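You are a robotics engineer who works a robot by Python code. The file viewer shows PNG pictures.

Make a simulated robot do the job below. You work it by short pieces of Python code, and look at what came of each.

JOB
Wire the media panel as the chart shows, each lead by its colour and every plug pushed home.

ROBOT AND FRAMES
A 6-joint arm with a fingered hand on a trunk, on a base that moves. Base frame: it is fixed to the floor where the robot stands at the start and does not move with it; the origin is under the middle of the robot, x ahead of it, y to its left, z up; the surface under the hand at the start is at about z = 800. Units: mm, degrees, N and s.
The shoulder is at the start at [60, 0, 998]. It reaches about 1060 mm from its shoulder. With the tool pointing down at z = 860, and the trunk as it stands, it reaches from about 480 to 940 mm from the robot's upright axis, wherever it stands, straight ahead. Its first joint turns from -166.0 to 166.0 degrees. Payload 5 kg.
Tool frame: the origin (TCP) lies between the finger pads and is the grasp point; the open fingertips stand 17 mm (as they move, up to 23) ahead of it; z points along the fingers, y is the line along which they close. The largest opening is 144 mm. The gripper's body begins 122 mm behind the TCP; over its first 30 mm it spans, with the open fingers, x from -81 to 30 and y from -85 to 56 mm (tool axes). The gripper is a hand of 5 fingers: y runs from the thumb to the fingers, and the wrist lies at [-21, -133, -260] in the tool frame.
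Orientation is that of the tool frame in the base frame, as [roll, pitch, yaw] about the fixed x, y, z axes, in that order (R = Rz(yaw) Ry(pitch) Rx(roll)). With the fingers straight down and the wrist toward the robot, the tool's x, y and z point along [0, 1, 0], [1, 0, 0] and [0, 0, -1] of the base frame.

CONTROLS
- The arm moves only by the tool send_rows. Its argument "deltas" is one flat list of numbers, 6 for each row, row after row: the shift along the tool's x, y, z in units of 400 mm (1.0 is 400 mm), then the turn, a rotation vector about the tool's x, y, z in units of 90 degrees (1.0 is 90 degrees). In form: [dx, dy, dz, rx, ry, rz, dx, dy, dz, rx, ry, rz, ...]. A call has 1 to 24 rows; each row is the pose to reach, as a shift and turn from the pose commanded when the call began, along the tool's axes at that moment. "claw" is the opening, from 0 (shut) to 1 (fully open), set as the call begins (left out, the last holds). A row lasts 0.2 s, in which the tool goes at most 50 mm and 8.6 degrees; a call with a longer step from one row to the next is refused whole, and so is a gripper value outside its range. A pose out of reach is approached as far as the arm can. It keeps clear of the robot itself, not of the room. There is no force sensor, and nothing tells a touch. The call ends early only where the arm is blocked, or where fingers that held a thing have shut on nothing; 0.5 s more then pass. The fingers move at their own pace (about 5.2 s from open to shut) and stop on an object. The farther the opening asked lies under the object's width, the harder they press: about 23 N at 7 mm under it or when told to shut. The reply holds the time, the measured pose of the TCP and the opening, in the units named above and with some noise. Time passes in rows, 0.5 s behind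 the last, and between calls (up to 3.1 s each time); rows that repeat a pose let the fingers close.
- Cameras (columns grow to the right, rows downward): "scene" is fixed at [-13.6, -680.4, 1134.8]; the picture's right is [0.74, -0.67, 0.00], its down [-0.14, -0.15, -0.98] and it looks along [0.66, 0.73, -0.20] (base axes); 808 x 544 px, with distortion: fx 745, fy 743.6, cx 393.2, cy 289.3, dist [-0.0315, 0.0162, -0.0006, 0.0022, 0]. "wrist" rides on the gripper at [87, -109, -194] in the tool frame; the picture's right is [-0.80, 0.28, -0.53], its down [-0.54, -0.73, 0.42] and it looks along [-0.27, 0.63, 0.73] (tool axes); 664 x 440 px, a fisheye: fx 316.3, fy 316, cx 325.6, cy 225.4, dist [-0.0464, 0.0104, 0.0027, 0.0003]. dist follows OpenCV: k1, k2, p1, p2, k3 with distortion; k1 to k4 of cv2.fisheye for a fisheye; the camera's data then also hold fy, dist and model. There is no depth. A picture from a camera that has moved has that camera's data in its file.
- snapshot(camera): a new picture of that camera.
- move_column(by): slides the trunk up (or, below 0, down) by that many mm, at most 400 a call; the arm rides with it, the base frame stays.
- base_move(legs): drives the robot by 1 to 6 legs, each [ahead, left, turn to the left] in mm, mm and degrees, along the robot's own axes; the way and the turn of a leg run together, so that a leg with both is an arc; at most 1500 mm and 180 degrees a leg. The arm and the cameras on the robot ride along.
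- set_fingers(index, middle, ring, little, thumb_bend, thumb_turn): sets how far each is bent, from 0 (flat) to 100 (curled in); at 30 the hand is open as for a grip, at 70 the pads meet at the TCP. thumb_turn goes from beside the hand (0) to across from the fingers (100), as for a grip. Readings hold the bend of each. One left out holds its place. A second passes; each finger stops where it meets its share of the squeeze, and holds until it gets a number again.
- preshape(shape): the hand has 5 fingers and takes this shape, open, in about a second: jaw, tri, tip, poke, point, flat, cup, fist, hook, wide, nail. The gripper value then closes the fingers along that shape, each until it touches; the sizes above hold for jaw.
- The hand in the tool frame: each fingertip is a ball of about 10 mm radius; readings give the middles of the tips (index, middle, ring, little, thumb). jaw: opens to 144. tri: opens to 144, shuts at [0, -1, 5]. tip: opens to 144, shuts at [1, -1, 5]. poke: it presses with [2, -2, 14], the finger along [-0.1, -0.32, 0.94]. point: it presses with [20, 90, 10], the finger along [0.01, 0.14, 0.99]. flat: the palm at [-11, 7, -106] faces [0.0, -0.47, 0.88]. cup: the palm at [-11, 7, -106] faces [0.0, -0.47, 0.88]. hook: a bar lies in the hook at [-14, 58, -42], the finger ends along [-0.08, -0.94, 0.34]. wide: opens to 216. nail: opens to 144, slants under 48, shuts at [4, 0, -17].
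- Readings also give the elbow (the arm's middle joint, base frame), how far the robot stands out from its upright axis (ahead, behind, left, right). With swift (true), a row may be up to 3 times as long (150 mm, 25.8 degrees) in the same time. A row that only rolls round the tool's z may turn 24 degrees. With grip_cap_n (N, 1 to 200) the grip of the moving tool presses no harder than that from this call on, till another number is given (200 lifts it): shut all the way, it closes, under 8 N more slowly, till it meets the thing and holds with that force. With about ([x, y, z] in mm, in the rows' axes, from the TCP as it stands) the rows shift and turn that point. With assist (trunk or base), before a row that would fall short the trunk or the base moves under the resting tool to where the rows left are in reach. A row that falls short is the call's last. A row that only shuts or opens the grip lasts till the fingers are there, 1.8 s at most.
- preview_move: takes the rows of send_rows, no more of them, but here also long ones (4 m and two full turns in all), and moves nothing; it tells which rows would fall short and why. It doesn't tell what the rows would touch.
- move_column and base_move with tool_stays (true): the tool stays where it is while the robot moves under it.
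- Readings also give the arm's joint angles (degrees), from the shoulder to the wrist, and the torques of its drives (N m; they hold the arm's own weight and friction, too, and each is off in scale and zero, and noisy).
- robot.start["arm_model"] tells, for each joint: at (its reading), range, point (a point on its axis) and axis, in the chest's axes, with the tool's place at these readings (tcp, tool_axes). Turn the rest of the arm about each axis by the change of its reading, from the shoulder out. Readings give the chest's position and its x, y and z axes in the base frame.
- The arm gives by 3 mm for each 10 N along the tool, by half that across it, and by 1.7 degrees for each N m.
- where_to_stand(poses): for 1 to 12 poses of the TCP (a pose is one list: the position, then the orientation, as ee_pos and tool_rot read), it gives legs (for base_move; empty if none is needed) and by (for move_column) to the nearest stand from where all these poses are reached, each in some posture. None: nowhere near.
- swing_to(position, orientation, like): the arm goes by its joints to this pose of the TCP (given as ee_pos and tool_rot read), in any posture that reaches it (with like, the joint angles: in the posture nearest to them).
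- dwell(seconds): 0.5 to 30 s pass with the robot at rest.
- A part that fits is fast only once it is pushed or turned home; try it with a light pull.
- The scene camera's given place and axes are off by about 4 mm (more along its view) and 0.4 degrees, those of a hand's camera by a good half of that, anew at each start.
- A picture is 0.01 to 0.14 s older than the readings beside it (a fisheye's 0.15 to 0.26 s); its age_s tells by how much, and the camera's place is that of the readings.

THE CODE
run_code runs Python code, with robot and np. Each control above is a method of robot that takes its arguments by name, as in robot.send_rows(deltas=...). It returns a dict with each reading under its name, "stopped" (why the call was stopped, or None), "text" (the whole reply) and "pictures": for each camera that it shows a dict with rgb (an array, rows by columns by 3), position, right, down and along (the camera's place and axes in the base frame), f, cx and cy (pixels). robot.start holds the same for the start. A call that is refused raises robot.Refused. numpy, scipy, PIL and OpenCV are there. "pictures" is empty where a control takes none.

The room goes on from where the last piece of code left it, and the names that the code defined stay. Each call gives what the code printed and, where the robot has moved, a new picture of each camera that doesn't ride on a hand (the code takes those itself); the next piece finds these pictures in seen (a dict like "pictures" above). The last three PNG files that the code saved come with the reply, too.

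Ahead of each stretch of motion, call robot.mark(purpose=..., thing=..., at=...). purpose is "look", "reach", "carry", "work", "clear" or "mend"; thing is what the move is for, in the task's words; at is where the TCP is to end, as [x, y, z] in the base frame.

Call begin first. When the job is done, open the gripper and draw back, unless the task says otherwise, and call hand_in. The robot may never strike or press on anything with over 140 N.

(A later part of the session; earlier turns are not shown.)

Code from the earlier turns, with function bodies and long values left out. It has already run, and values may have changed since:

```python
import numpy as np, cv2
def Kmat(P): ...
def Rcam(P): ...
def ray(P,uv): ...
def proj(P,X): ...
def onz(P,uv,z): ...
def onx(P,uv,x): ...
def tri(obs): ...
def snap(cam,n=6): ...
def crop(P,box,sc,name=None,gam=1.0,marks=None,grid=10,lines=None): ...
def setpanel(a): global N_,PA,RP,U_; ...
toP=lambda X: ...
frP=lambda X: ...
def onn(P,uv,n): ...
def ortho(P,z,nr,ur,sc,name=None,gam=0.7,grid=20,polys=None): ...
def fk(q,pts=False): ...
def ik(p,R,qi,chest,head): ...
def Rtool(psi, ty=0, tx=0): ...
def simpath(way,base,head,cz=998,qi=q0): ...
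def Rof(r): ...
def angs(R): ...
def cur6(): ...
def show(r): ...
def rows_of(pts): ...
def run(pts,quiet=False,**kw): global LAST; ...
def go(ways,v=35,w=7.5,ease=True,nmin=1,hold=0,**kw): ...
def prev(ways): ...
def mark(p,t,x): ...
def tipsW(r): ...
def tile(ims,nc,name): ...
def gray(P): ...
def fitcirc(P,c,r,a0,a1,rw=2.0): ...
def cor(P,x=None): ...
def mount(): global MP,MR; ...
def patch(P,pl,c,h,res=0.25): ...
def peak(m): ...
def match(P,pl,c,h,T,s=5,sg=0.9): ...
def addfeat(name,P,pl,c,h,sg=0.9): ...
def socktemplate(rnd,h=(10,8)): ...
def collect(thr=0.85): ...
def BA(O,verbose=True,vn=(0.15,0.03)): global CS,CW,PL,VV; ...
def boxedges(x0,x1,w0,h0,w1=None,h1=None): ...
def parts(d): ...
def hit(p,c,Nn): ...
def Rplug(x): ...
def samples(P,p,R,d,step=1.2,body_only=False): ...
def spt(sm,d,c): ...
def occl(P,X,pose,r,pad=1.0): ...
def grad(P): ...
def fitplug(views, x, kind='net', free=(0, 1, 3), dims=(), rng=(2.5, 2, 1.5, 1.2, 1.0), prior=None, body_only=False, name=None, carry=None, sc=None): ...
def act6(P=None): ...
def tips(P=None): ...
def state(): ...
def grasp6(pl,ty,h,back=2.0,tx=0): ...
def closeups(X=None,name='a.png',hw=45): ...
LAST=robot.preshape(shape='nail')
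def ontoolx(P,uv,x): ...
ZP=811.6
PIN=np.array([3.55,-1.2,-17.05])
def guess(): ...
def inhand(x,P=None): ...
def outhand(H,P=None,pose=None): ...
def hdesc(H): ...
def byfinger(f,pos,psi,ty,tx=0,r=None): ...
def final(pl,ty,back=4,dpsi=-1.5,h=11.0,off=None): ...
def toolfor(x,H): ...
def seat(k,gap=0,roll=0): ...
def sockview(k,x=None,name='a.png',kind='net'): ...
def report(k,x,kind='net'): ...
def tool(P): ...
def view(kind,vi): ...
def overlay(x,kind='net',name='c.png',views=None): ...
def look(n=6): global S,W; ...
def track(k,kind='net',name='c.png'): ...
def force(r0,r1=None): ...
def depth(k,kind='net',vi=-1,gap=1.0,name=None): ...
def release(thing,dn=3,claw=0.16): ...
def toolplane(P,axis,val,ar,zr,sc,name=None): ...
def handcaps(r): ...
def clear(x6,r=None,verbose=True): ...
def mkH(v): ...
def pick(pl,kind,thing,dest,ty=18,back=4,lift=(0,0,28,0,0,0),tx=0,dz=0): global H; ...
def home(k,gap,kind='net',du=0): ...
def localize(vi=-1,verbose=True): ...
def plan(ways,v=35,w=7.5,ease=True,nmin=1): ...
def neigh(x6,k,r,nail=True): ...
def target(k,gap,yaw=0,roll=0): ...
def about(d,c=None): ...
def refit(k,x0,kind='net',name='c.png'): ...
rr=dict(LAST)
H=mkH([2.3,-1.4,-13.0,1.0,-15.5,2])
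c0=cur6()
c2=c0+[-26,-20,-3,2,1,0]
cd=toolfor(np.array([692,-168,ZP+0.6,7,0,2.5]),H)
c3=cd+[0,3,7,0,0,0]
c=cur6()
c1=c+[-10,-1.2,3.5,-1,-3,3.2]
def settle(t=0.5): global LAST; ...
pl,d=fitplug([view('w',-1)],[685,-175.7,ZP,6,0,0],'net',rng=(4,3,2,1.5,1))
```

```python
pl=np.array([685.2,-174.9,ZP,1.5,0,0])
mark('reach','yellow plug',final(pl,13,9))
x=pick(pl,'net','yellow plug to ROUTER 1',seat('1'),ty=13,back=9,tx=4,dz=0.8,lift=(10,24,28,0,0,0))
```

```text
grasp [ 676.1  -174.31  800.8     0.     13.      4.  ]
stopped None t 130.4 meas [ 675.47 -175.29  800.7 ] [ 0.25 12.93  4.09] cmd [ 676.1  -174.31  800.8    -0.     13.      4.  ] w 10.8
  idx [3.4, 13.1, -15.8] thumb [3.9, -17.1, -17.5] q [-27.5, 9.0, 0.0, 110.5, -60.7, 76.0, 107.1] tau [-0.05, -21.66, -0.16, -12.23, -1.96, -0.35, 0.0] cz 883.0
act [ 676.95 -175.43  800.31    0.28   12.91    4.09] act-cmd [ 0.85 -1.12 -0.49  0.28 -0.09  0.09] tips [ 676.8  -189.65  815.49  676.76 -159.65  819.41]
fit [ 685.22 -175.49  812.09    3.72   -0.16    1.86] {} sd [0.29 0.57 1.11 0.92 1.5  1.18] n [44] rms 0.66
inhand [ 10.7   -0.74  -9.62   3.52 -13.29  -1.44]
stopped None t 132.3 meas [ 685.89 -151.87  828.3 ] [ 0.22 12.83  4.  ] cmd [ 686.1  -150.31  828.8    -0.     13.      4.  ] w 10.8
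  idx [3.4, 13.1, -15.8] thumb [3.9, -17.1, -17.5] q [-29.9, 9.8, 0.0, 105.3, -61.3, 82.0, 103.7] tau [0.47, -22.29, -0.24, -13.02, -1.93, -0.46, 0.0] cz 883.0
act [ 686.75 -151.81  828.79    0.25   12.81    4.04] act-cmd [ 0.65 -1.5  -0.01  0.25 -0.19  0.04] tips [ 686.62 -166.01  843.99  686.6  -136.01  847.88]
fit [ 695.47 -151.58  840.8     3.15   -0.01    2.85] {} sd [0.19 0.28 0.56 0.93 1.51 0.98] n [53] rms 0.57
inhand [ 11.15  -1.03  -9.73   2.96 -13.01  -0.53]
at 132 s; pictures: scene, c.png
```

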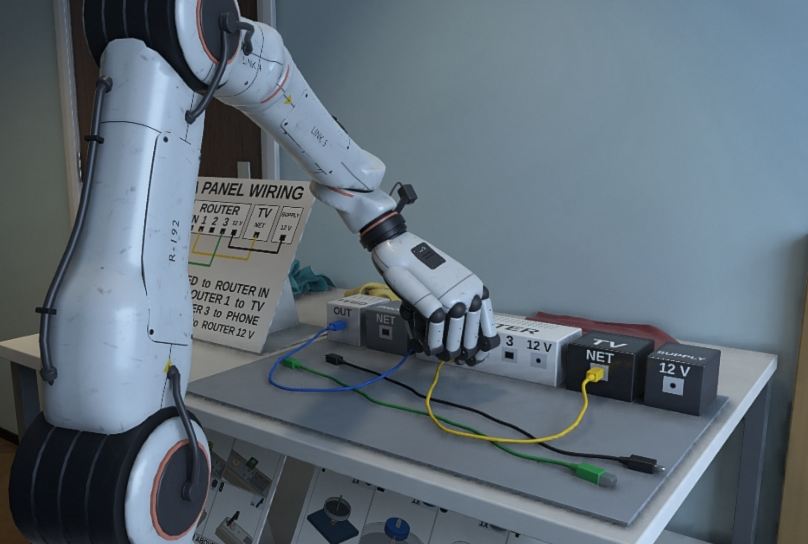

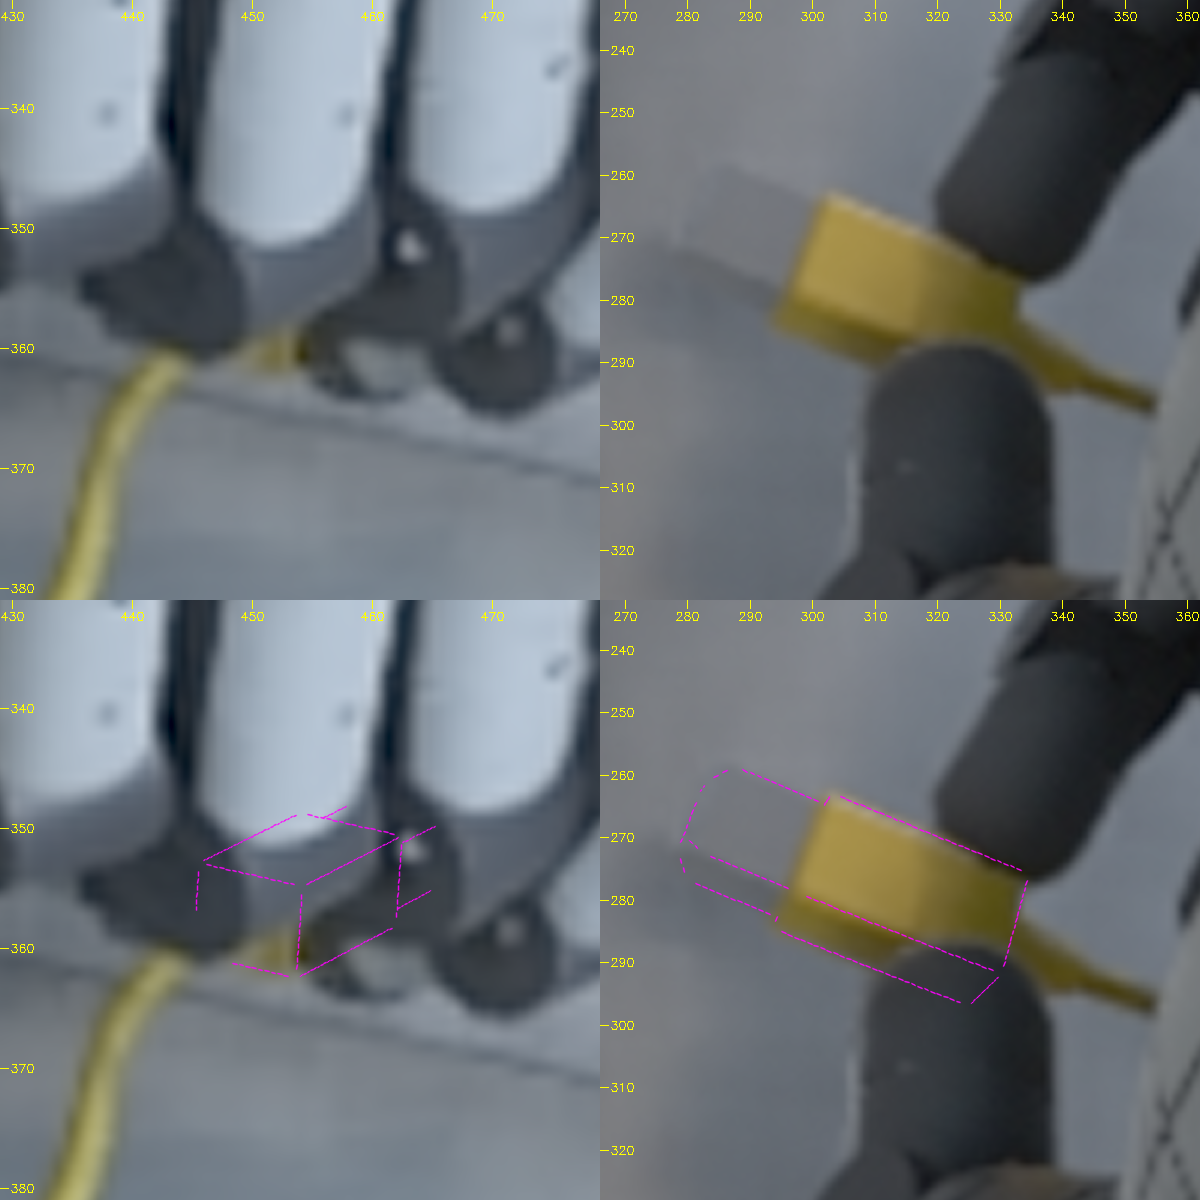

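```python
H=mkH([11.1,-1.1,-9.8,3.0,-13.1,-0.5])
c=toolfor(target('1',13.6+10,yaw=2.5,roll=2),H)+[-0.3,1.4,0,0,0,0];print(c)
go([c+[-3,-6,0,0,0,0],c],v=12,hold=1,claw=0,grip_cap_n=16);look(12);state()
x,e=track('1');x=refit('1',x,name='b.png')
```

```text
[ 701.68 -121.95  827.65   -0.43   12.96    3.18]
stopped None t 133.6 meas [ 700.22 -122.75  828.1 ] [-0.32 13.02  3.31] cmd [ 701.68 -121.95  827.65   -0.43   12.96    3.18] w 8.4
  idx [3.4, 13.1, -15.8] thumb [2.8, -15.4, -17.9] q [-32.9, 13.8, 0.0, 100.5, -62.7, 85.7, 104.8] tau [0.69, -23.67, 0.29, -12.39, -1.99, -0.5, 0.13] cz 883.0
act [ 701.19 -123.54  828.32   -0.31   12.95    3.21] act-cmd [-0.48 -1.6   0.67  0.11 -0.01  0.04] tips [ 700.89 -137.53  843.72  699.99 -109.17  847.23]
fit [ 709.96 -123.43  840.44    3.17   -0.1     2.96] {} sd [0.16 0.18 0.29 0.69 0.7  1.02] n [45] rms 0.62
inhand [ 11.25  -0.84  -9.82   3.57 -13.22   0.55]
plug [ 709.96 -123.43  840.44    3.17   -0.1     2.96] tip - socket [-10.78  -0.15   0.66] centre - seat [-24.24  -1.58   0.71]
fit [ 709.98 -123.41  840.44    2.84   -0.1     2.96] {} sd [0.15 0.12 0.91] n [33] rms 0.66
fit [ 710.04 -123.56  840.21    3.92    0.79    3.62] {} sd [0.26 0.3  0.56 1.75 3.53 1.04] n [45, 5] rms 0.63
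plug [ 710.04 -123.56  840.21    3.92    0.79    3.62] tip - socket [-10.72   0.06   0.84] centre - seat [-24.16  -1.71   0.48]
inhand [ 11.28  -0.7   -9.58   4.38 -12.36   1.39]
at 134 s; pictures: scene, c.png, b.png
```

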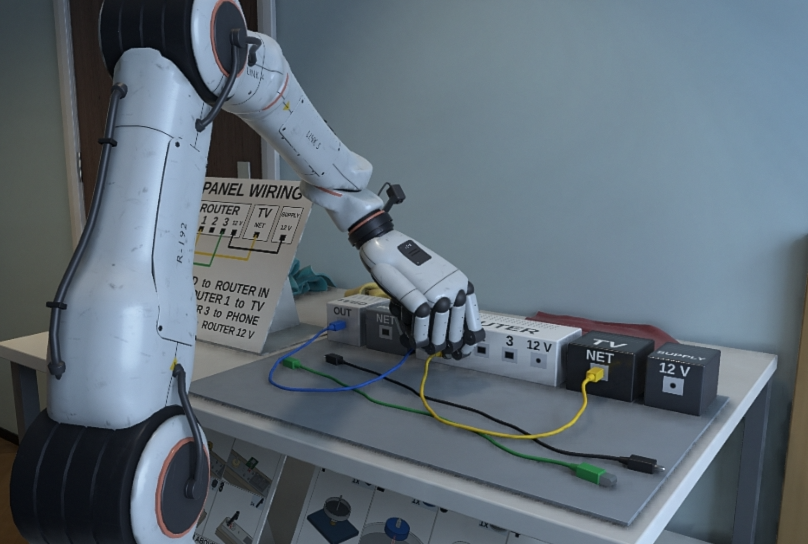

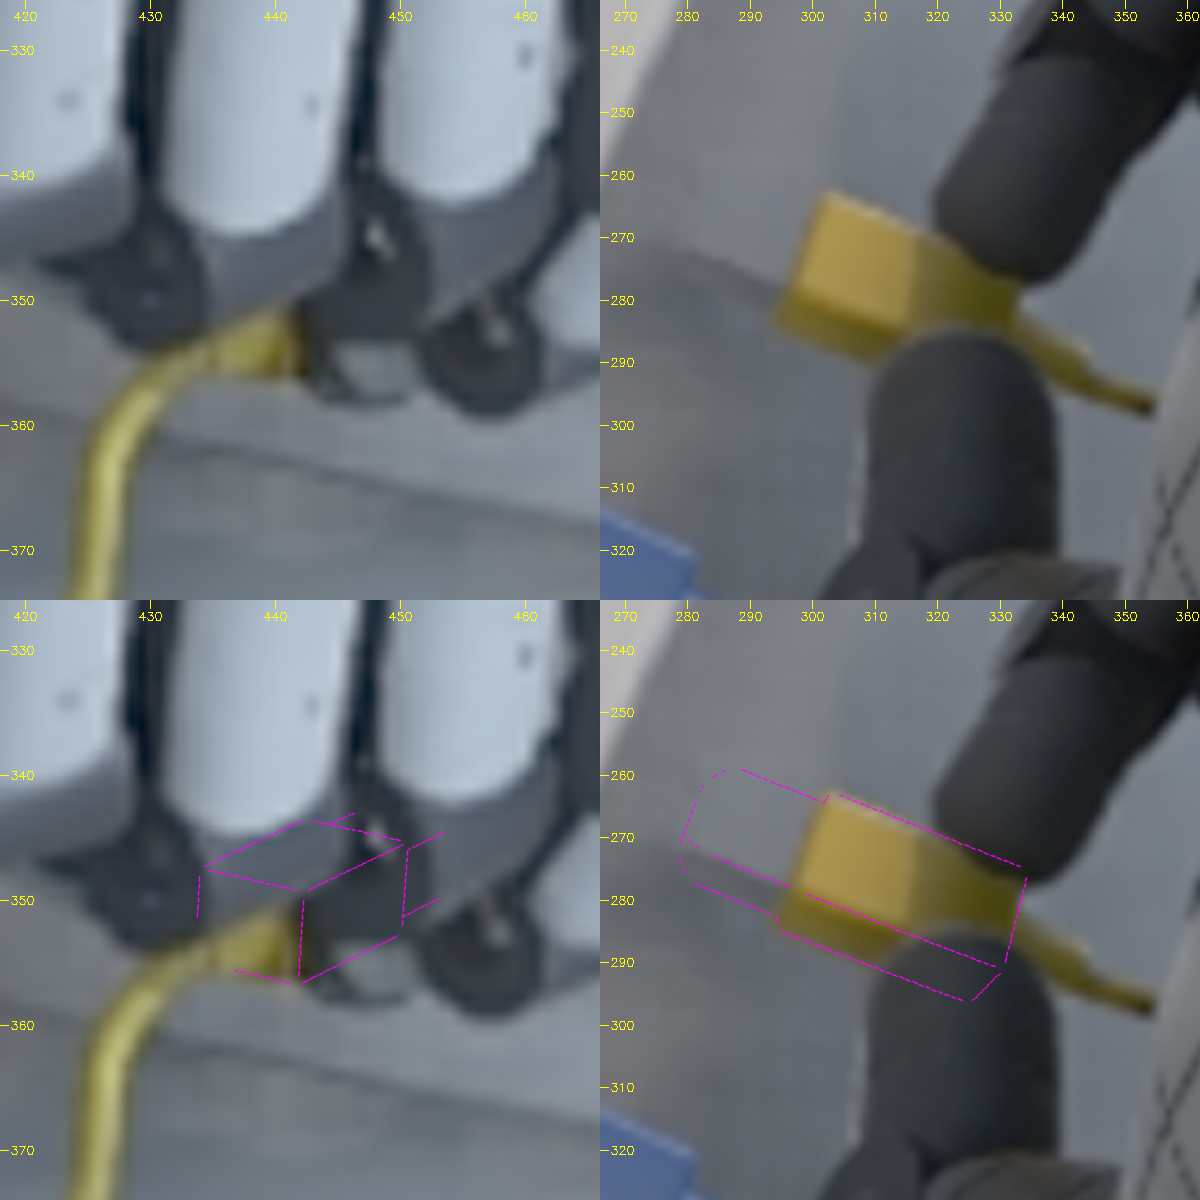

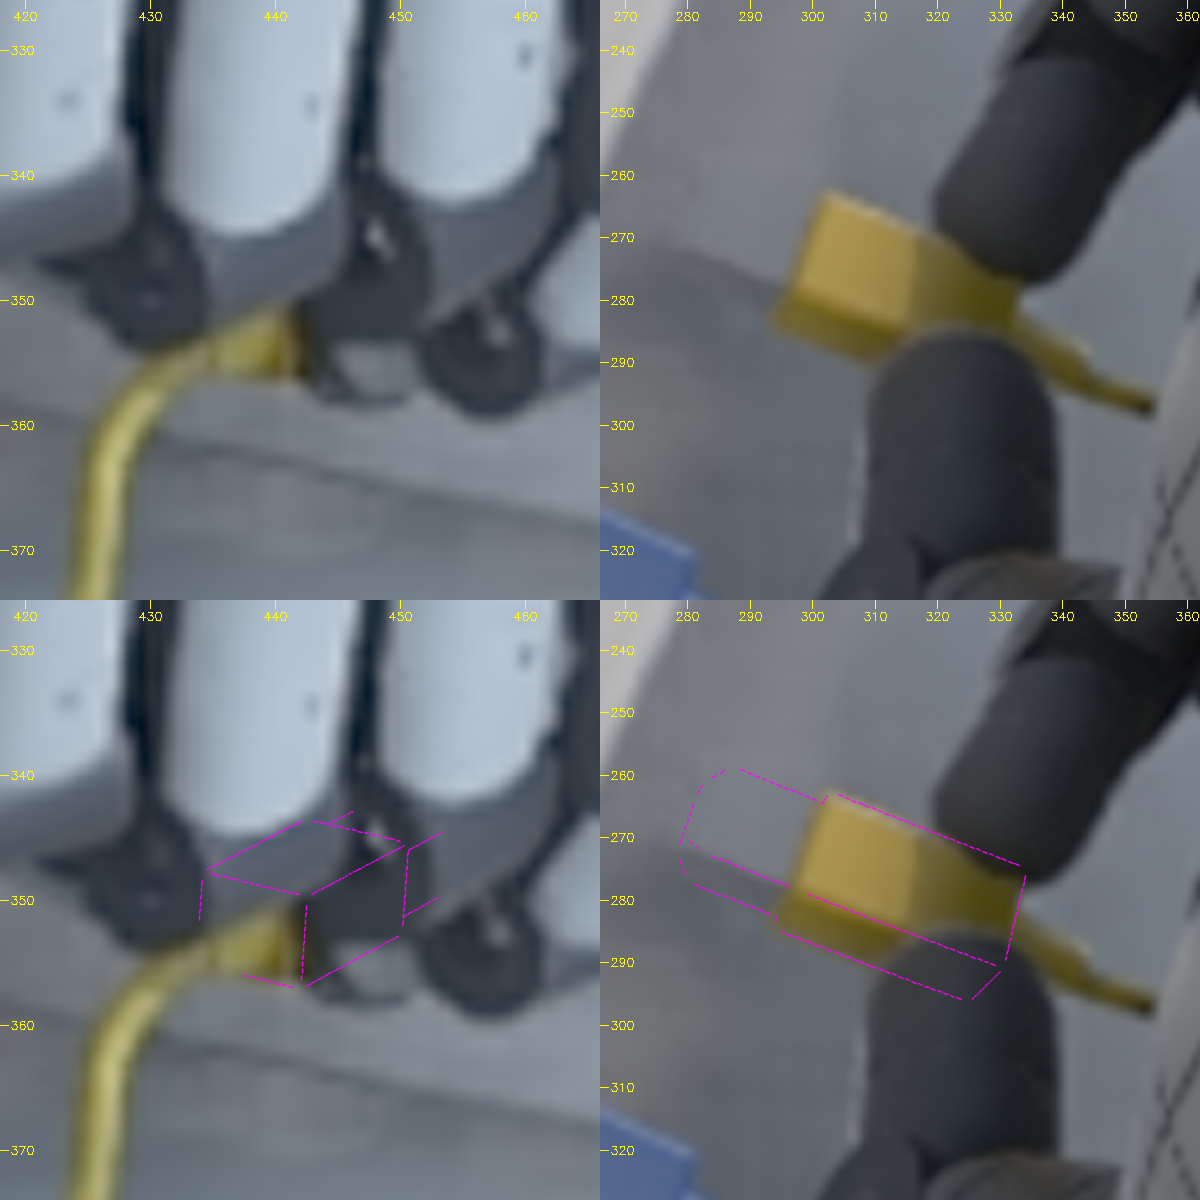

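```python
H=mkH([11.25,-0.84,-9.8,3.5,-13.2,0.7])
c=about([10,0.4,-0.3,-0.7,0,-1.2]);mark('work','yellow plug into ROUTER 1',c+[14,0,0,0,0,0])
go([c],v=5);look();state();R0=LAST
x,e=track('1')
for dn in (0,4,6,8): print(dn,neigh(act6()+[dn,0,0,0,0,0],'IN',rr))
```

```text
stopped None t 134.9 meas [ 712.23 -122.1   828.4 ] [-0.96 13.21  1.85] cmd [ 711.67 -121.69  827.36   -1.13   12.96    1.98] w 8.4
  idx [3.4, 13.1, -15.8] thumb [2.8, -15.4, -17.9] q [-33.1, 15.9, 0.0, 98.2, -64.4, 87.1, 104.9] tau [0.63, -23.96, -0.16, -13.62, -2.02, -0.33, 0.07] cz 883.0
act [ 711.9  -123.19  826.58   -0.94   13.13    2.1 ] act-cmd [ 0.23 -1.5  -0.77  0.19  0.17  0.12] tips [ 711.4  -136.87  842.25  710.81 -108.44  845.2 ]
fit [ 720.22 -123.05  838.58    2.93   -0.22    1.98] {} sd [0.14 0.21 0.35 0.66 0.76 0.78] n [49] rms 0.74
inhand [ 10.81  -0.72  -9.77   3.96 -13.46   0.78]
plug [ 720.22 -123.05  838.58    2.93   -0.22    1.98] tip - socket [-0.51  0.12 -1.26] centre - seat [-13.98  -1.21  -1.16]
0 [ 1.01  1.09 22.35]
4 [-0.29 -0.5  18.35]
6 [-1.79 -1.34 16.35]
8 [-3.07 -1.7  14.35]
at 135 s; pictures: scene, c.png
```

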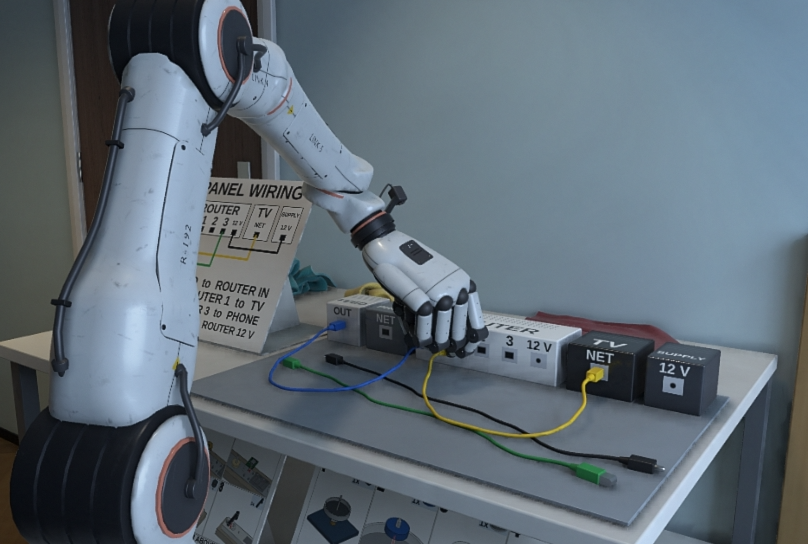

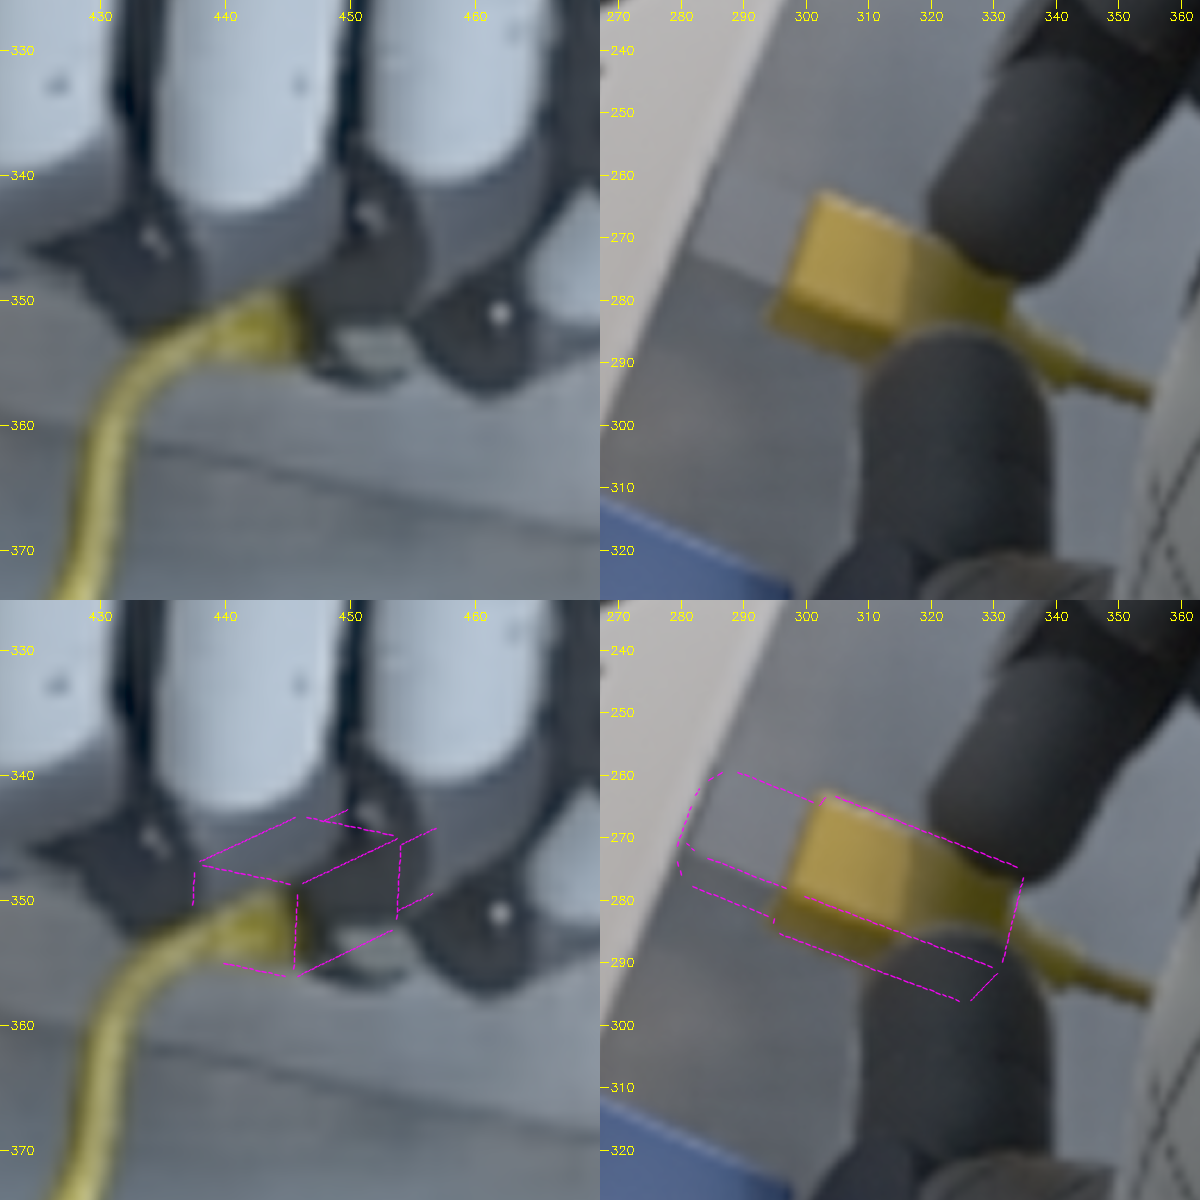

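```python
c=cur6()
run([c+[0.8,0.1,1.2,0,0,0],c+[2.8,0.1,1.2,0,0,0],c+[4.8,0.2,1.2,0,0,0],c+[6.5,0.3,1.2,0,0,0]]);look();state();force(R0)
x=refit('1',outhand(H)+[-1,0,0,0,0,0]);print(neigh(act6(),'IN',rr))
```

```text
stopped None t 136.0 meas [ 716.01 -122.61  829.1 ] [-0.94 13.01  1.95] cmd [ 718.17 -121.39  828.56   -1.13   12.96    1.98] w 8.4
  idx [3.4, 13.1, -15.8] thumb [2.3, -15.3, -18.3] q [-32.9, 16.5, 0.0, 97.3, -64.3, 87.4, 104.4] tau [0.12, -25.07, 0.24, -14.23, -2.72, -1.89, 0.32] cz 883.0
act [ 715.53 -122.53  828.45   -0.99   12.92    2.21] act-cmd [-2.64 -1.13 -0.11  0.14 -0.04  0.23] tips [ 715.07 -136.23  844.09  713.93 -107.92  847.37]
force on world (n,u,z) [ 6.54  0.68 -1.16]
fit [ 723.93 -122.39  840.54    1.49   -0.17    2.12] {} sd [0.15 0.12 1.07] n [32] rms 0.75
fit [ 724.03 -122.29  840.8     4.16    4.22    1.6 ] {} sd [0.24 0.35 0.62 2.31 4.32 1.17] n [46, 5] rms 0.7
plug [ 724.03 -122.29  840.8     4.16    4.22    1.6 ] tip - socket [3.19 1.42 2.97] centre - seat [-10.17  -0.45   1.07]
inhand [ 11.04  -0.86 -10.12   5.36  -8.85   0.6 ]
[ 0.95  0.98 18.68]
at 136 s; pictures: scene, c.png
```

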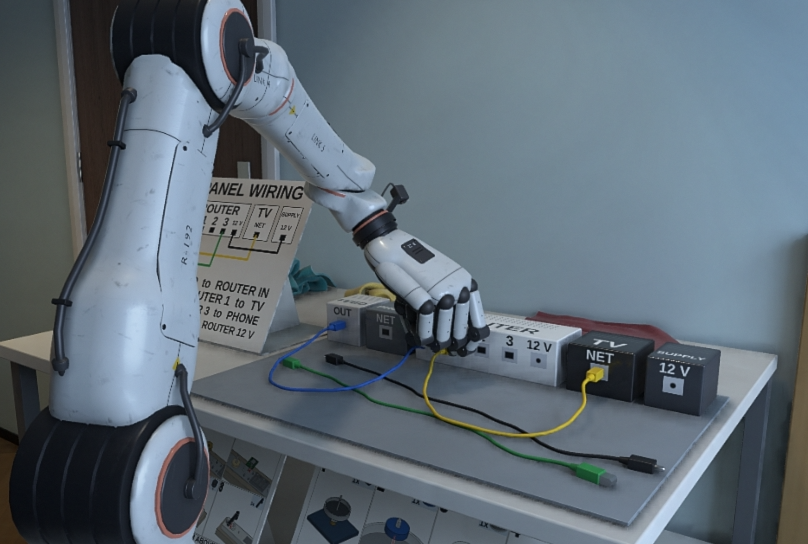

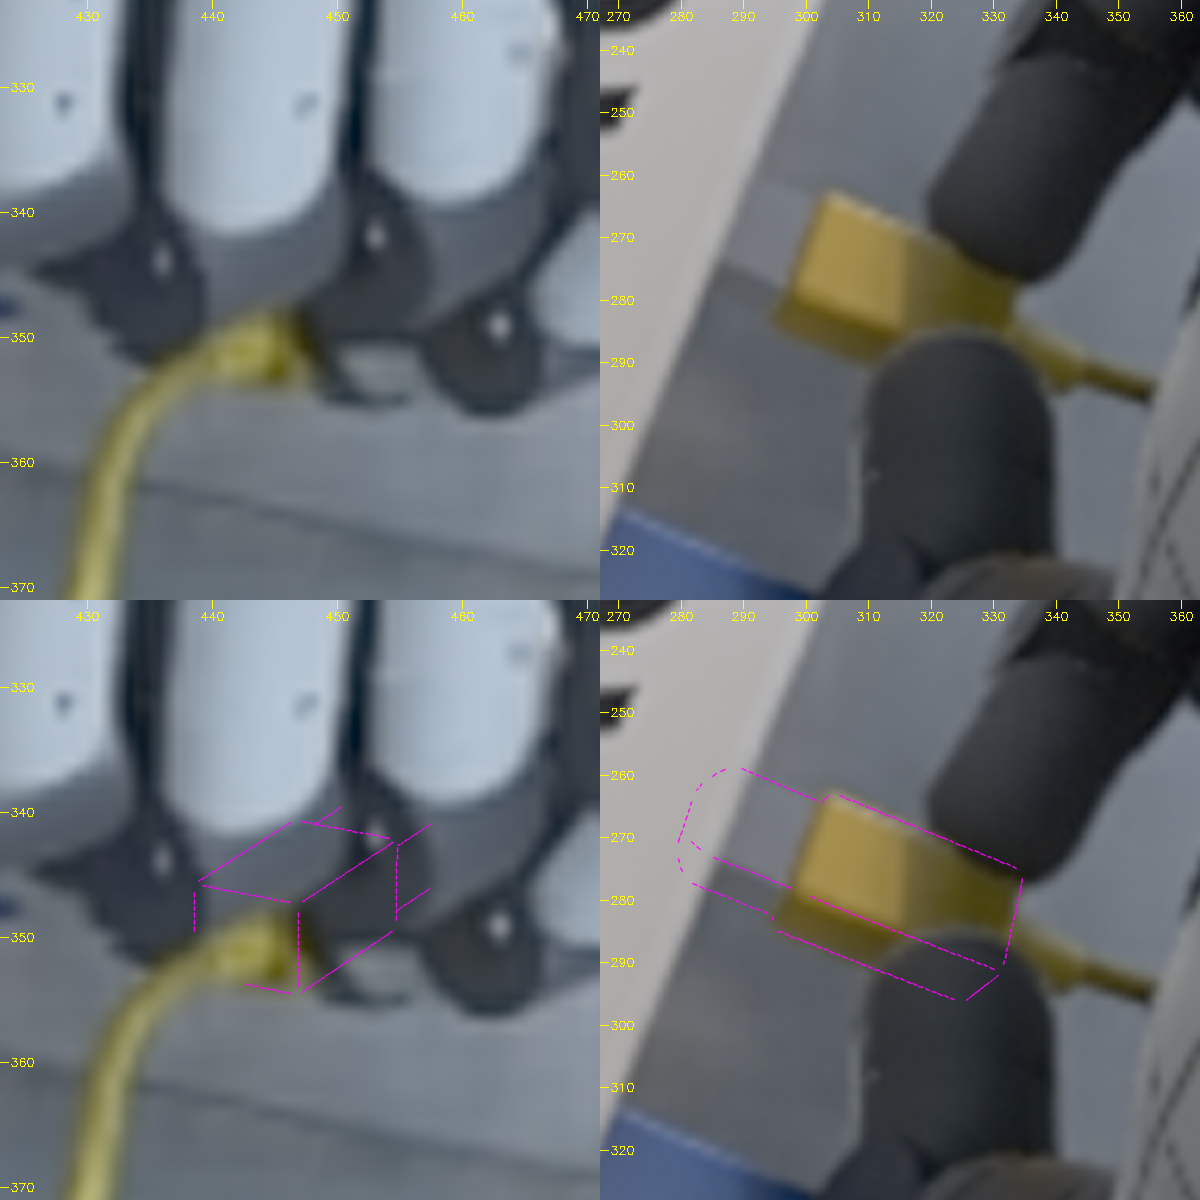

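```python
c=cur6()
run([c+[1,0,-0.5,0,0,-0.3],c+[2.2,0,-0.6,0,0,-0.5],c+[3.2,0,-0.5,0,0,-0.3]],claw=0,grip_cap_n=20);look();state();force(R0)
x=refit('1',outhand(H)+[-1,0,0,0,0,0]);print(neigh(act6(),'IN',rr))
```

```text
stopped None t 136.8 meas [ 717.32 -122.69  828.4 ] [-0.91 12.81  1.66] cmd [ 721.37 -121.39  828.06   -1.13   12.96    1.68] w 9.1
  idx [4.9, 13.9, -15.8] thumb [3.0, -14.7, -18.3] q [-32.9, 17.1, 0.0, 96.5, -64.7, 88.0, 103.9] tau [0.25, -25.21, -0.32, -15.83, -2.91, -2.59, 0.42] cz 883.0
act [ 718.24 -123.24  828.64   -1.     12.82    1.76] act-cmd [-3.13 -1.84  0.58  0.13 -0.14  0.08] tips [ 719.26 -137.66  844.7   717.35 -109.1   847.59]
force on world (n,u,z) [ 9.51  1.44 -1.01]
fit [ 726.77 -122.88  840.71    2.79   -0.3     1.68] {} sd [0.15 0.15 1.17] n [31] rms 0.72
fit [ 726.85 -122.9   840.91    6.03    3.8     2.26] {} sd [0.2  0.31 0.54 1.63 2.64 1.11] n [45, 5] rms 0.59
plug [ 726.85 -122.9   840.91    6.03    3.8     2.26] tip - socket [5.95 1.66 2.89] centre - seat [-7.35 -1.06  1.17]
inhand [ 11.1   -0.86 -10.03   7.21  -9.13   2.11]
[-0.82  0.11 15.93]
at 137 s; pictures: scene, c.png
```

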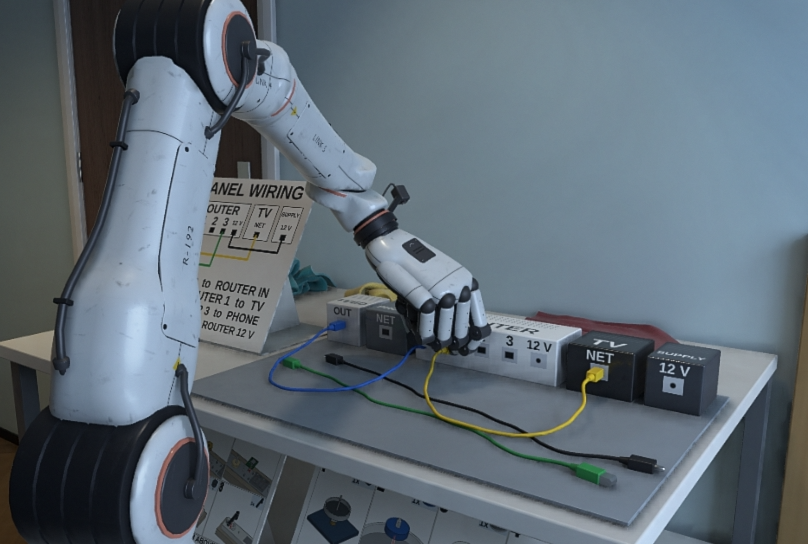

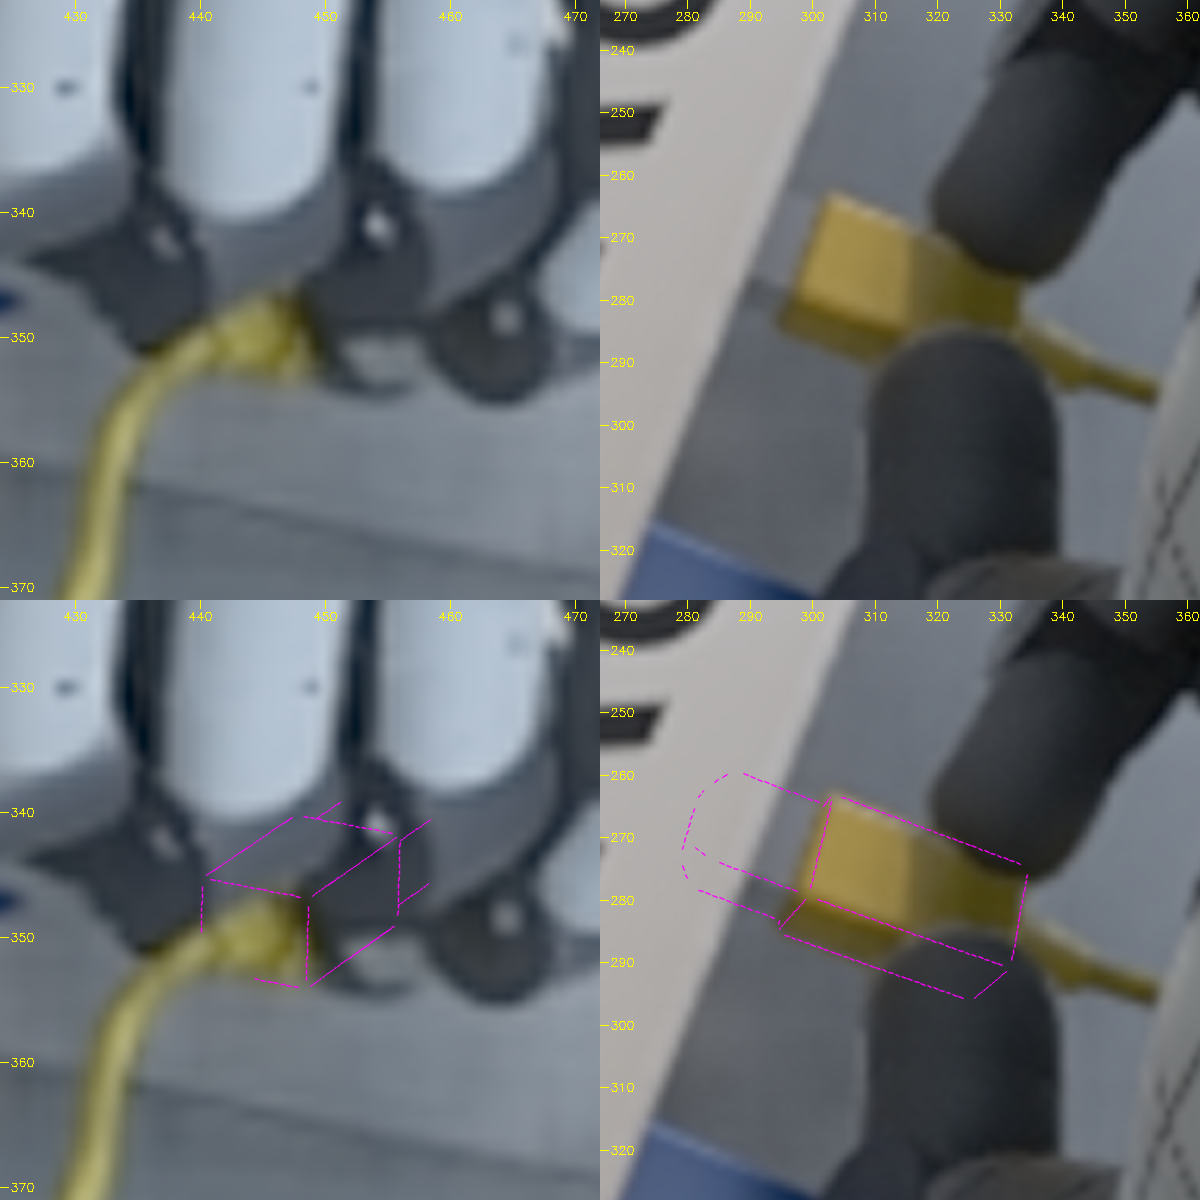

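```python
c=cur6();c1=about([0.5,0,-0.3,0,0,3],c);c2=about([2,0,-0.5,0,0,4.5],c);c3=about([4,0,-0.5,0,0,5],c)
run([c1,c2,c3]);look();state();force(R0)
x=depth('1',gap=3,name='c.png');print(hdesc(inhand(x)),neigh(act6(),'IN',rr))
```

```text
stopped None t 137.7 meas [ 719.78 -121.28  827.9 ] [-1.36 13.18  6.14] cmd [ 725.39 -120.34  827.56   -1.13   12.96    6.68] w 9.2
  idx [4.9, 13.9, -15.8] thumb [2.2, -16.3, -17.6] q [-31.0, 16.1, 0.0, 96.7, -59.7, 84.7, 103.3] tau [1.26, -24.3, 0.22, -17.1, -3.14, -3.37, 0.57] cz 882.8
act [ 720.75 -121.84  828.45   -1.14   13.04    6.08] act-cmd [-4.64 -1.5   0.89 -0.01  0.08 -0.59] tips [ 721.65 -137.43  843.38  719.21 -107.47  847.72]
force on world (n,u,z) [13.67  0.83 -2.52]
fit [ 732.29 -122.69  839.73    0.15    0.      0.  ] {} sd [0.23 0.08] n [37] rms 1.13
1 gap 1.91
[ 13.8   -0.58  -8.39   1.32 -13.17  -5.79] [ 0.23  1.79 13.62]
at 138 s; pictures: scene, c.png
```

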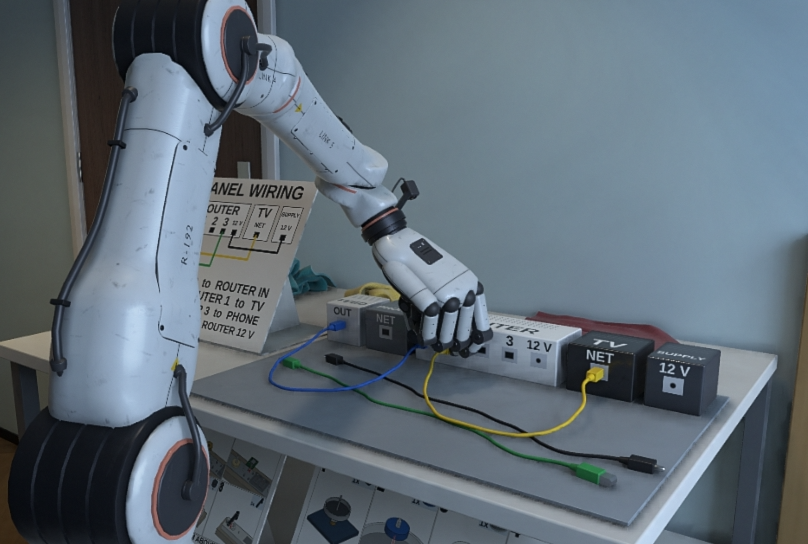

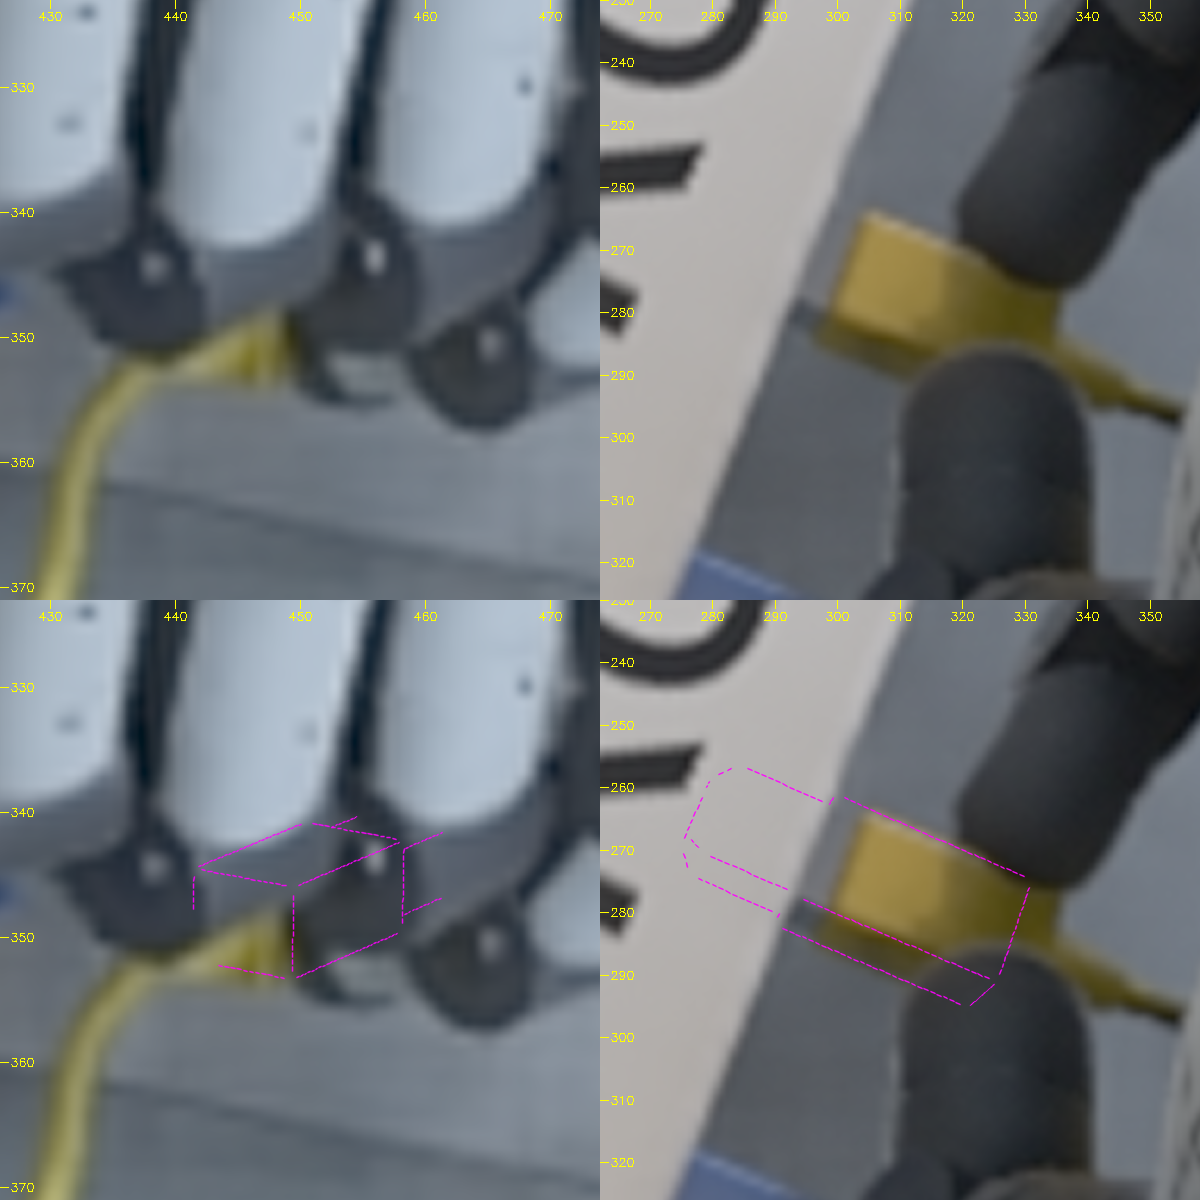

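```python
x=depth('1',gap=6);H=inhand(x);print(hdesc(H))
c=cur6()+[-4.3,0,0.6,0,0,0]
run([c]*7,claw=0.125);look();state()
x=depth('1',gap=6,name='c.png');print(hdesc(inhand(x)),neigh(act6(),'IN',LAST))
```

```text
fit [ 727.66 -122.7   839.73    0.15    0.      0.  ] {} sd [0.12 0.09] n [33] rms 0.89
1 gap 6.54
[  9.29  -0.47  -9.45   1.32 -13.17  -5.79]
stopped None t 139.3 meas [ 719.43 -121.    828.  ] [-1.06 12.99  6.63] cmd [ 721.09 -120.34  828.16   -1.13   12.96    6.68] w 17.4
  idx [5.1, 18.7, -15.4] thumb [2.4, -20.7, -17.9] q [-30.8, 15.8, 0.0, 96.9, -59.1, 84.4, 102.8] tau [-0.2, -24.85, 0.4, -13.22, -1.84, -0.51, -0.04] cz 883.6
act [ 721.19 -121.84  828.05   -1.07   12.88    6.57] act-cmd [ 0.1  -1.5  -0.11  0.06 -0.08 -0.11] tips [ 722.35 -142.29  841.95  719.88 -103.31  848.28]
fit [ 728.03 -122.95  839.73    0.15    0.      0.  ] {} sd [0.12 0.08] n [50] rms 1.09
1 gap 6.16
[  9.31  -0.36  -9.9    1.24 -13.01  -6.29] [-1.14  2.23 12.68]
at 139 s; pictures: scene, c.png
```

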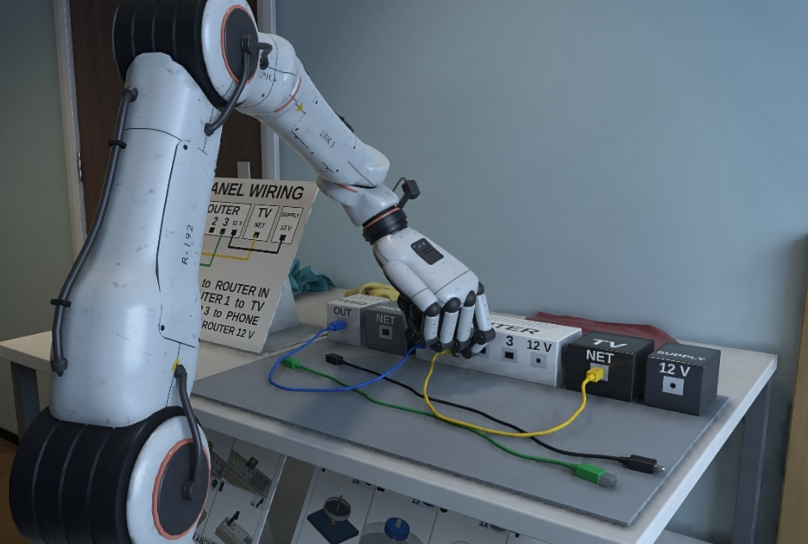

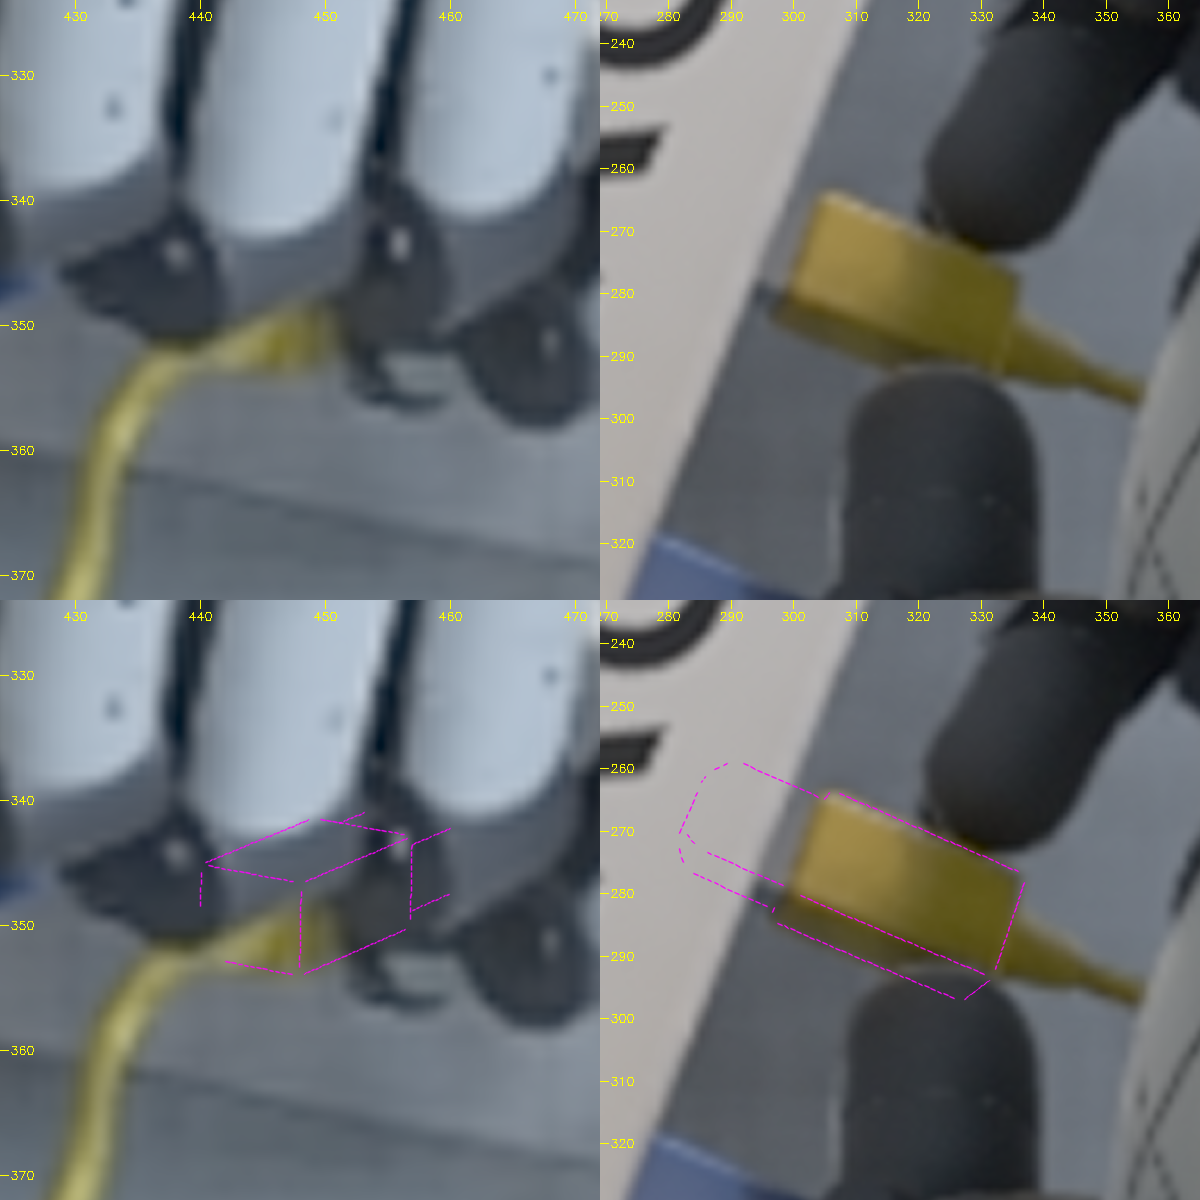

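```python
def bypin(pos,psi,ty,tx): return np.r_[np.array(pos)-RP.T@Rtool(psi,ty,tx)@PIN,psi,ty,tx]
off=np.array([0.1,-1.5,0,0,0,0])
c=bypin([705.8,-122.6,841.6],-2,13,11)-off;print(c)
r2=dict(rr);r2['fingertips']=[[4.8,11,-16.3]]+rr['fingertips'][1:4]+[[2.8,-14,-18.0]]
for dn in (0,4,8,10): print(neigh(c+off+[dn,0,0,0,0,0],'IN',r2))
mark('reach','yellow plug, by its boot',c)
c0=cur6();run([c0+(c-c0)*[.35,.2,0,.3,.3,.2],c0+(c-c0)*[.8,.6,.4,.7,.7,.6],c],quiet=True)
run([c]*5,claw=0,grip_cap_n=9);look();state();R0=LAST
x=depth('1',gap=6,name='c.png');print(hdesc(inhand(x)),neigh(act6(),'IN',LAST))
```

```text
[ 706.15 -118.97  824.28   -2.     13.     11.  ]
[ 7.11  7.3  28.62]
[ 5.85  5.55 24.62]
[ 3.43  3.86 20.62]
[ 2.14  2.97 18.62]
stopped None t 142.6 meas [ 705.11 -118.6   826.1 ] [-1.8  13.04 10.82] cmd [ 706.15 -118.97  824.28   -2.     13.     11.  ] w 1.2
  idx [5.0, 9.5, -16.1] thumb [3.3, -14.5, -17.7] q [-29.6, 12.7, 0.0, 100.4, -54.1, 80.9, 103.4] tau [0.57, -23.62, -0.3, -13.42, -1.97, -0.85, 0.15] cz 883.6
act [ 706.35 -119.57  824.63   -1.7    13.15   10.87] act-cmd [ 0.2  -0.6   0.35  0.3   0.15 -0.13] tips [ 707.18 -132.11  839.35  705.86 -108.71  845.03]
fit [ 728.04 -121.7   839.73    0.15    0.      0.  ] {} sd [0.1  0.07] n [63] rms 0.89
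1 gap 6.16
[ 24.62  -1.39  -9.77   1.87 -13.5  -10.44] [ 6.42  6.92 28.11]
at 143 s; pictures: scene, c.png
```

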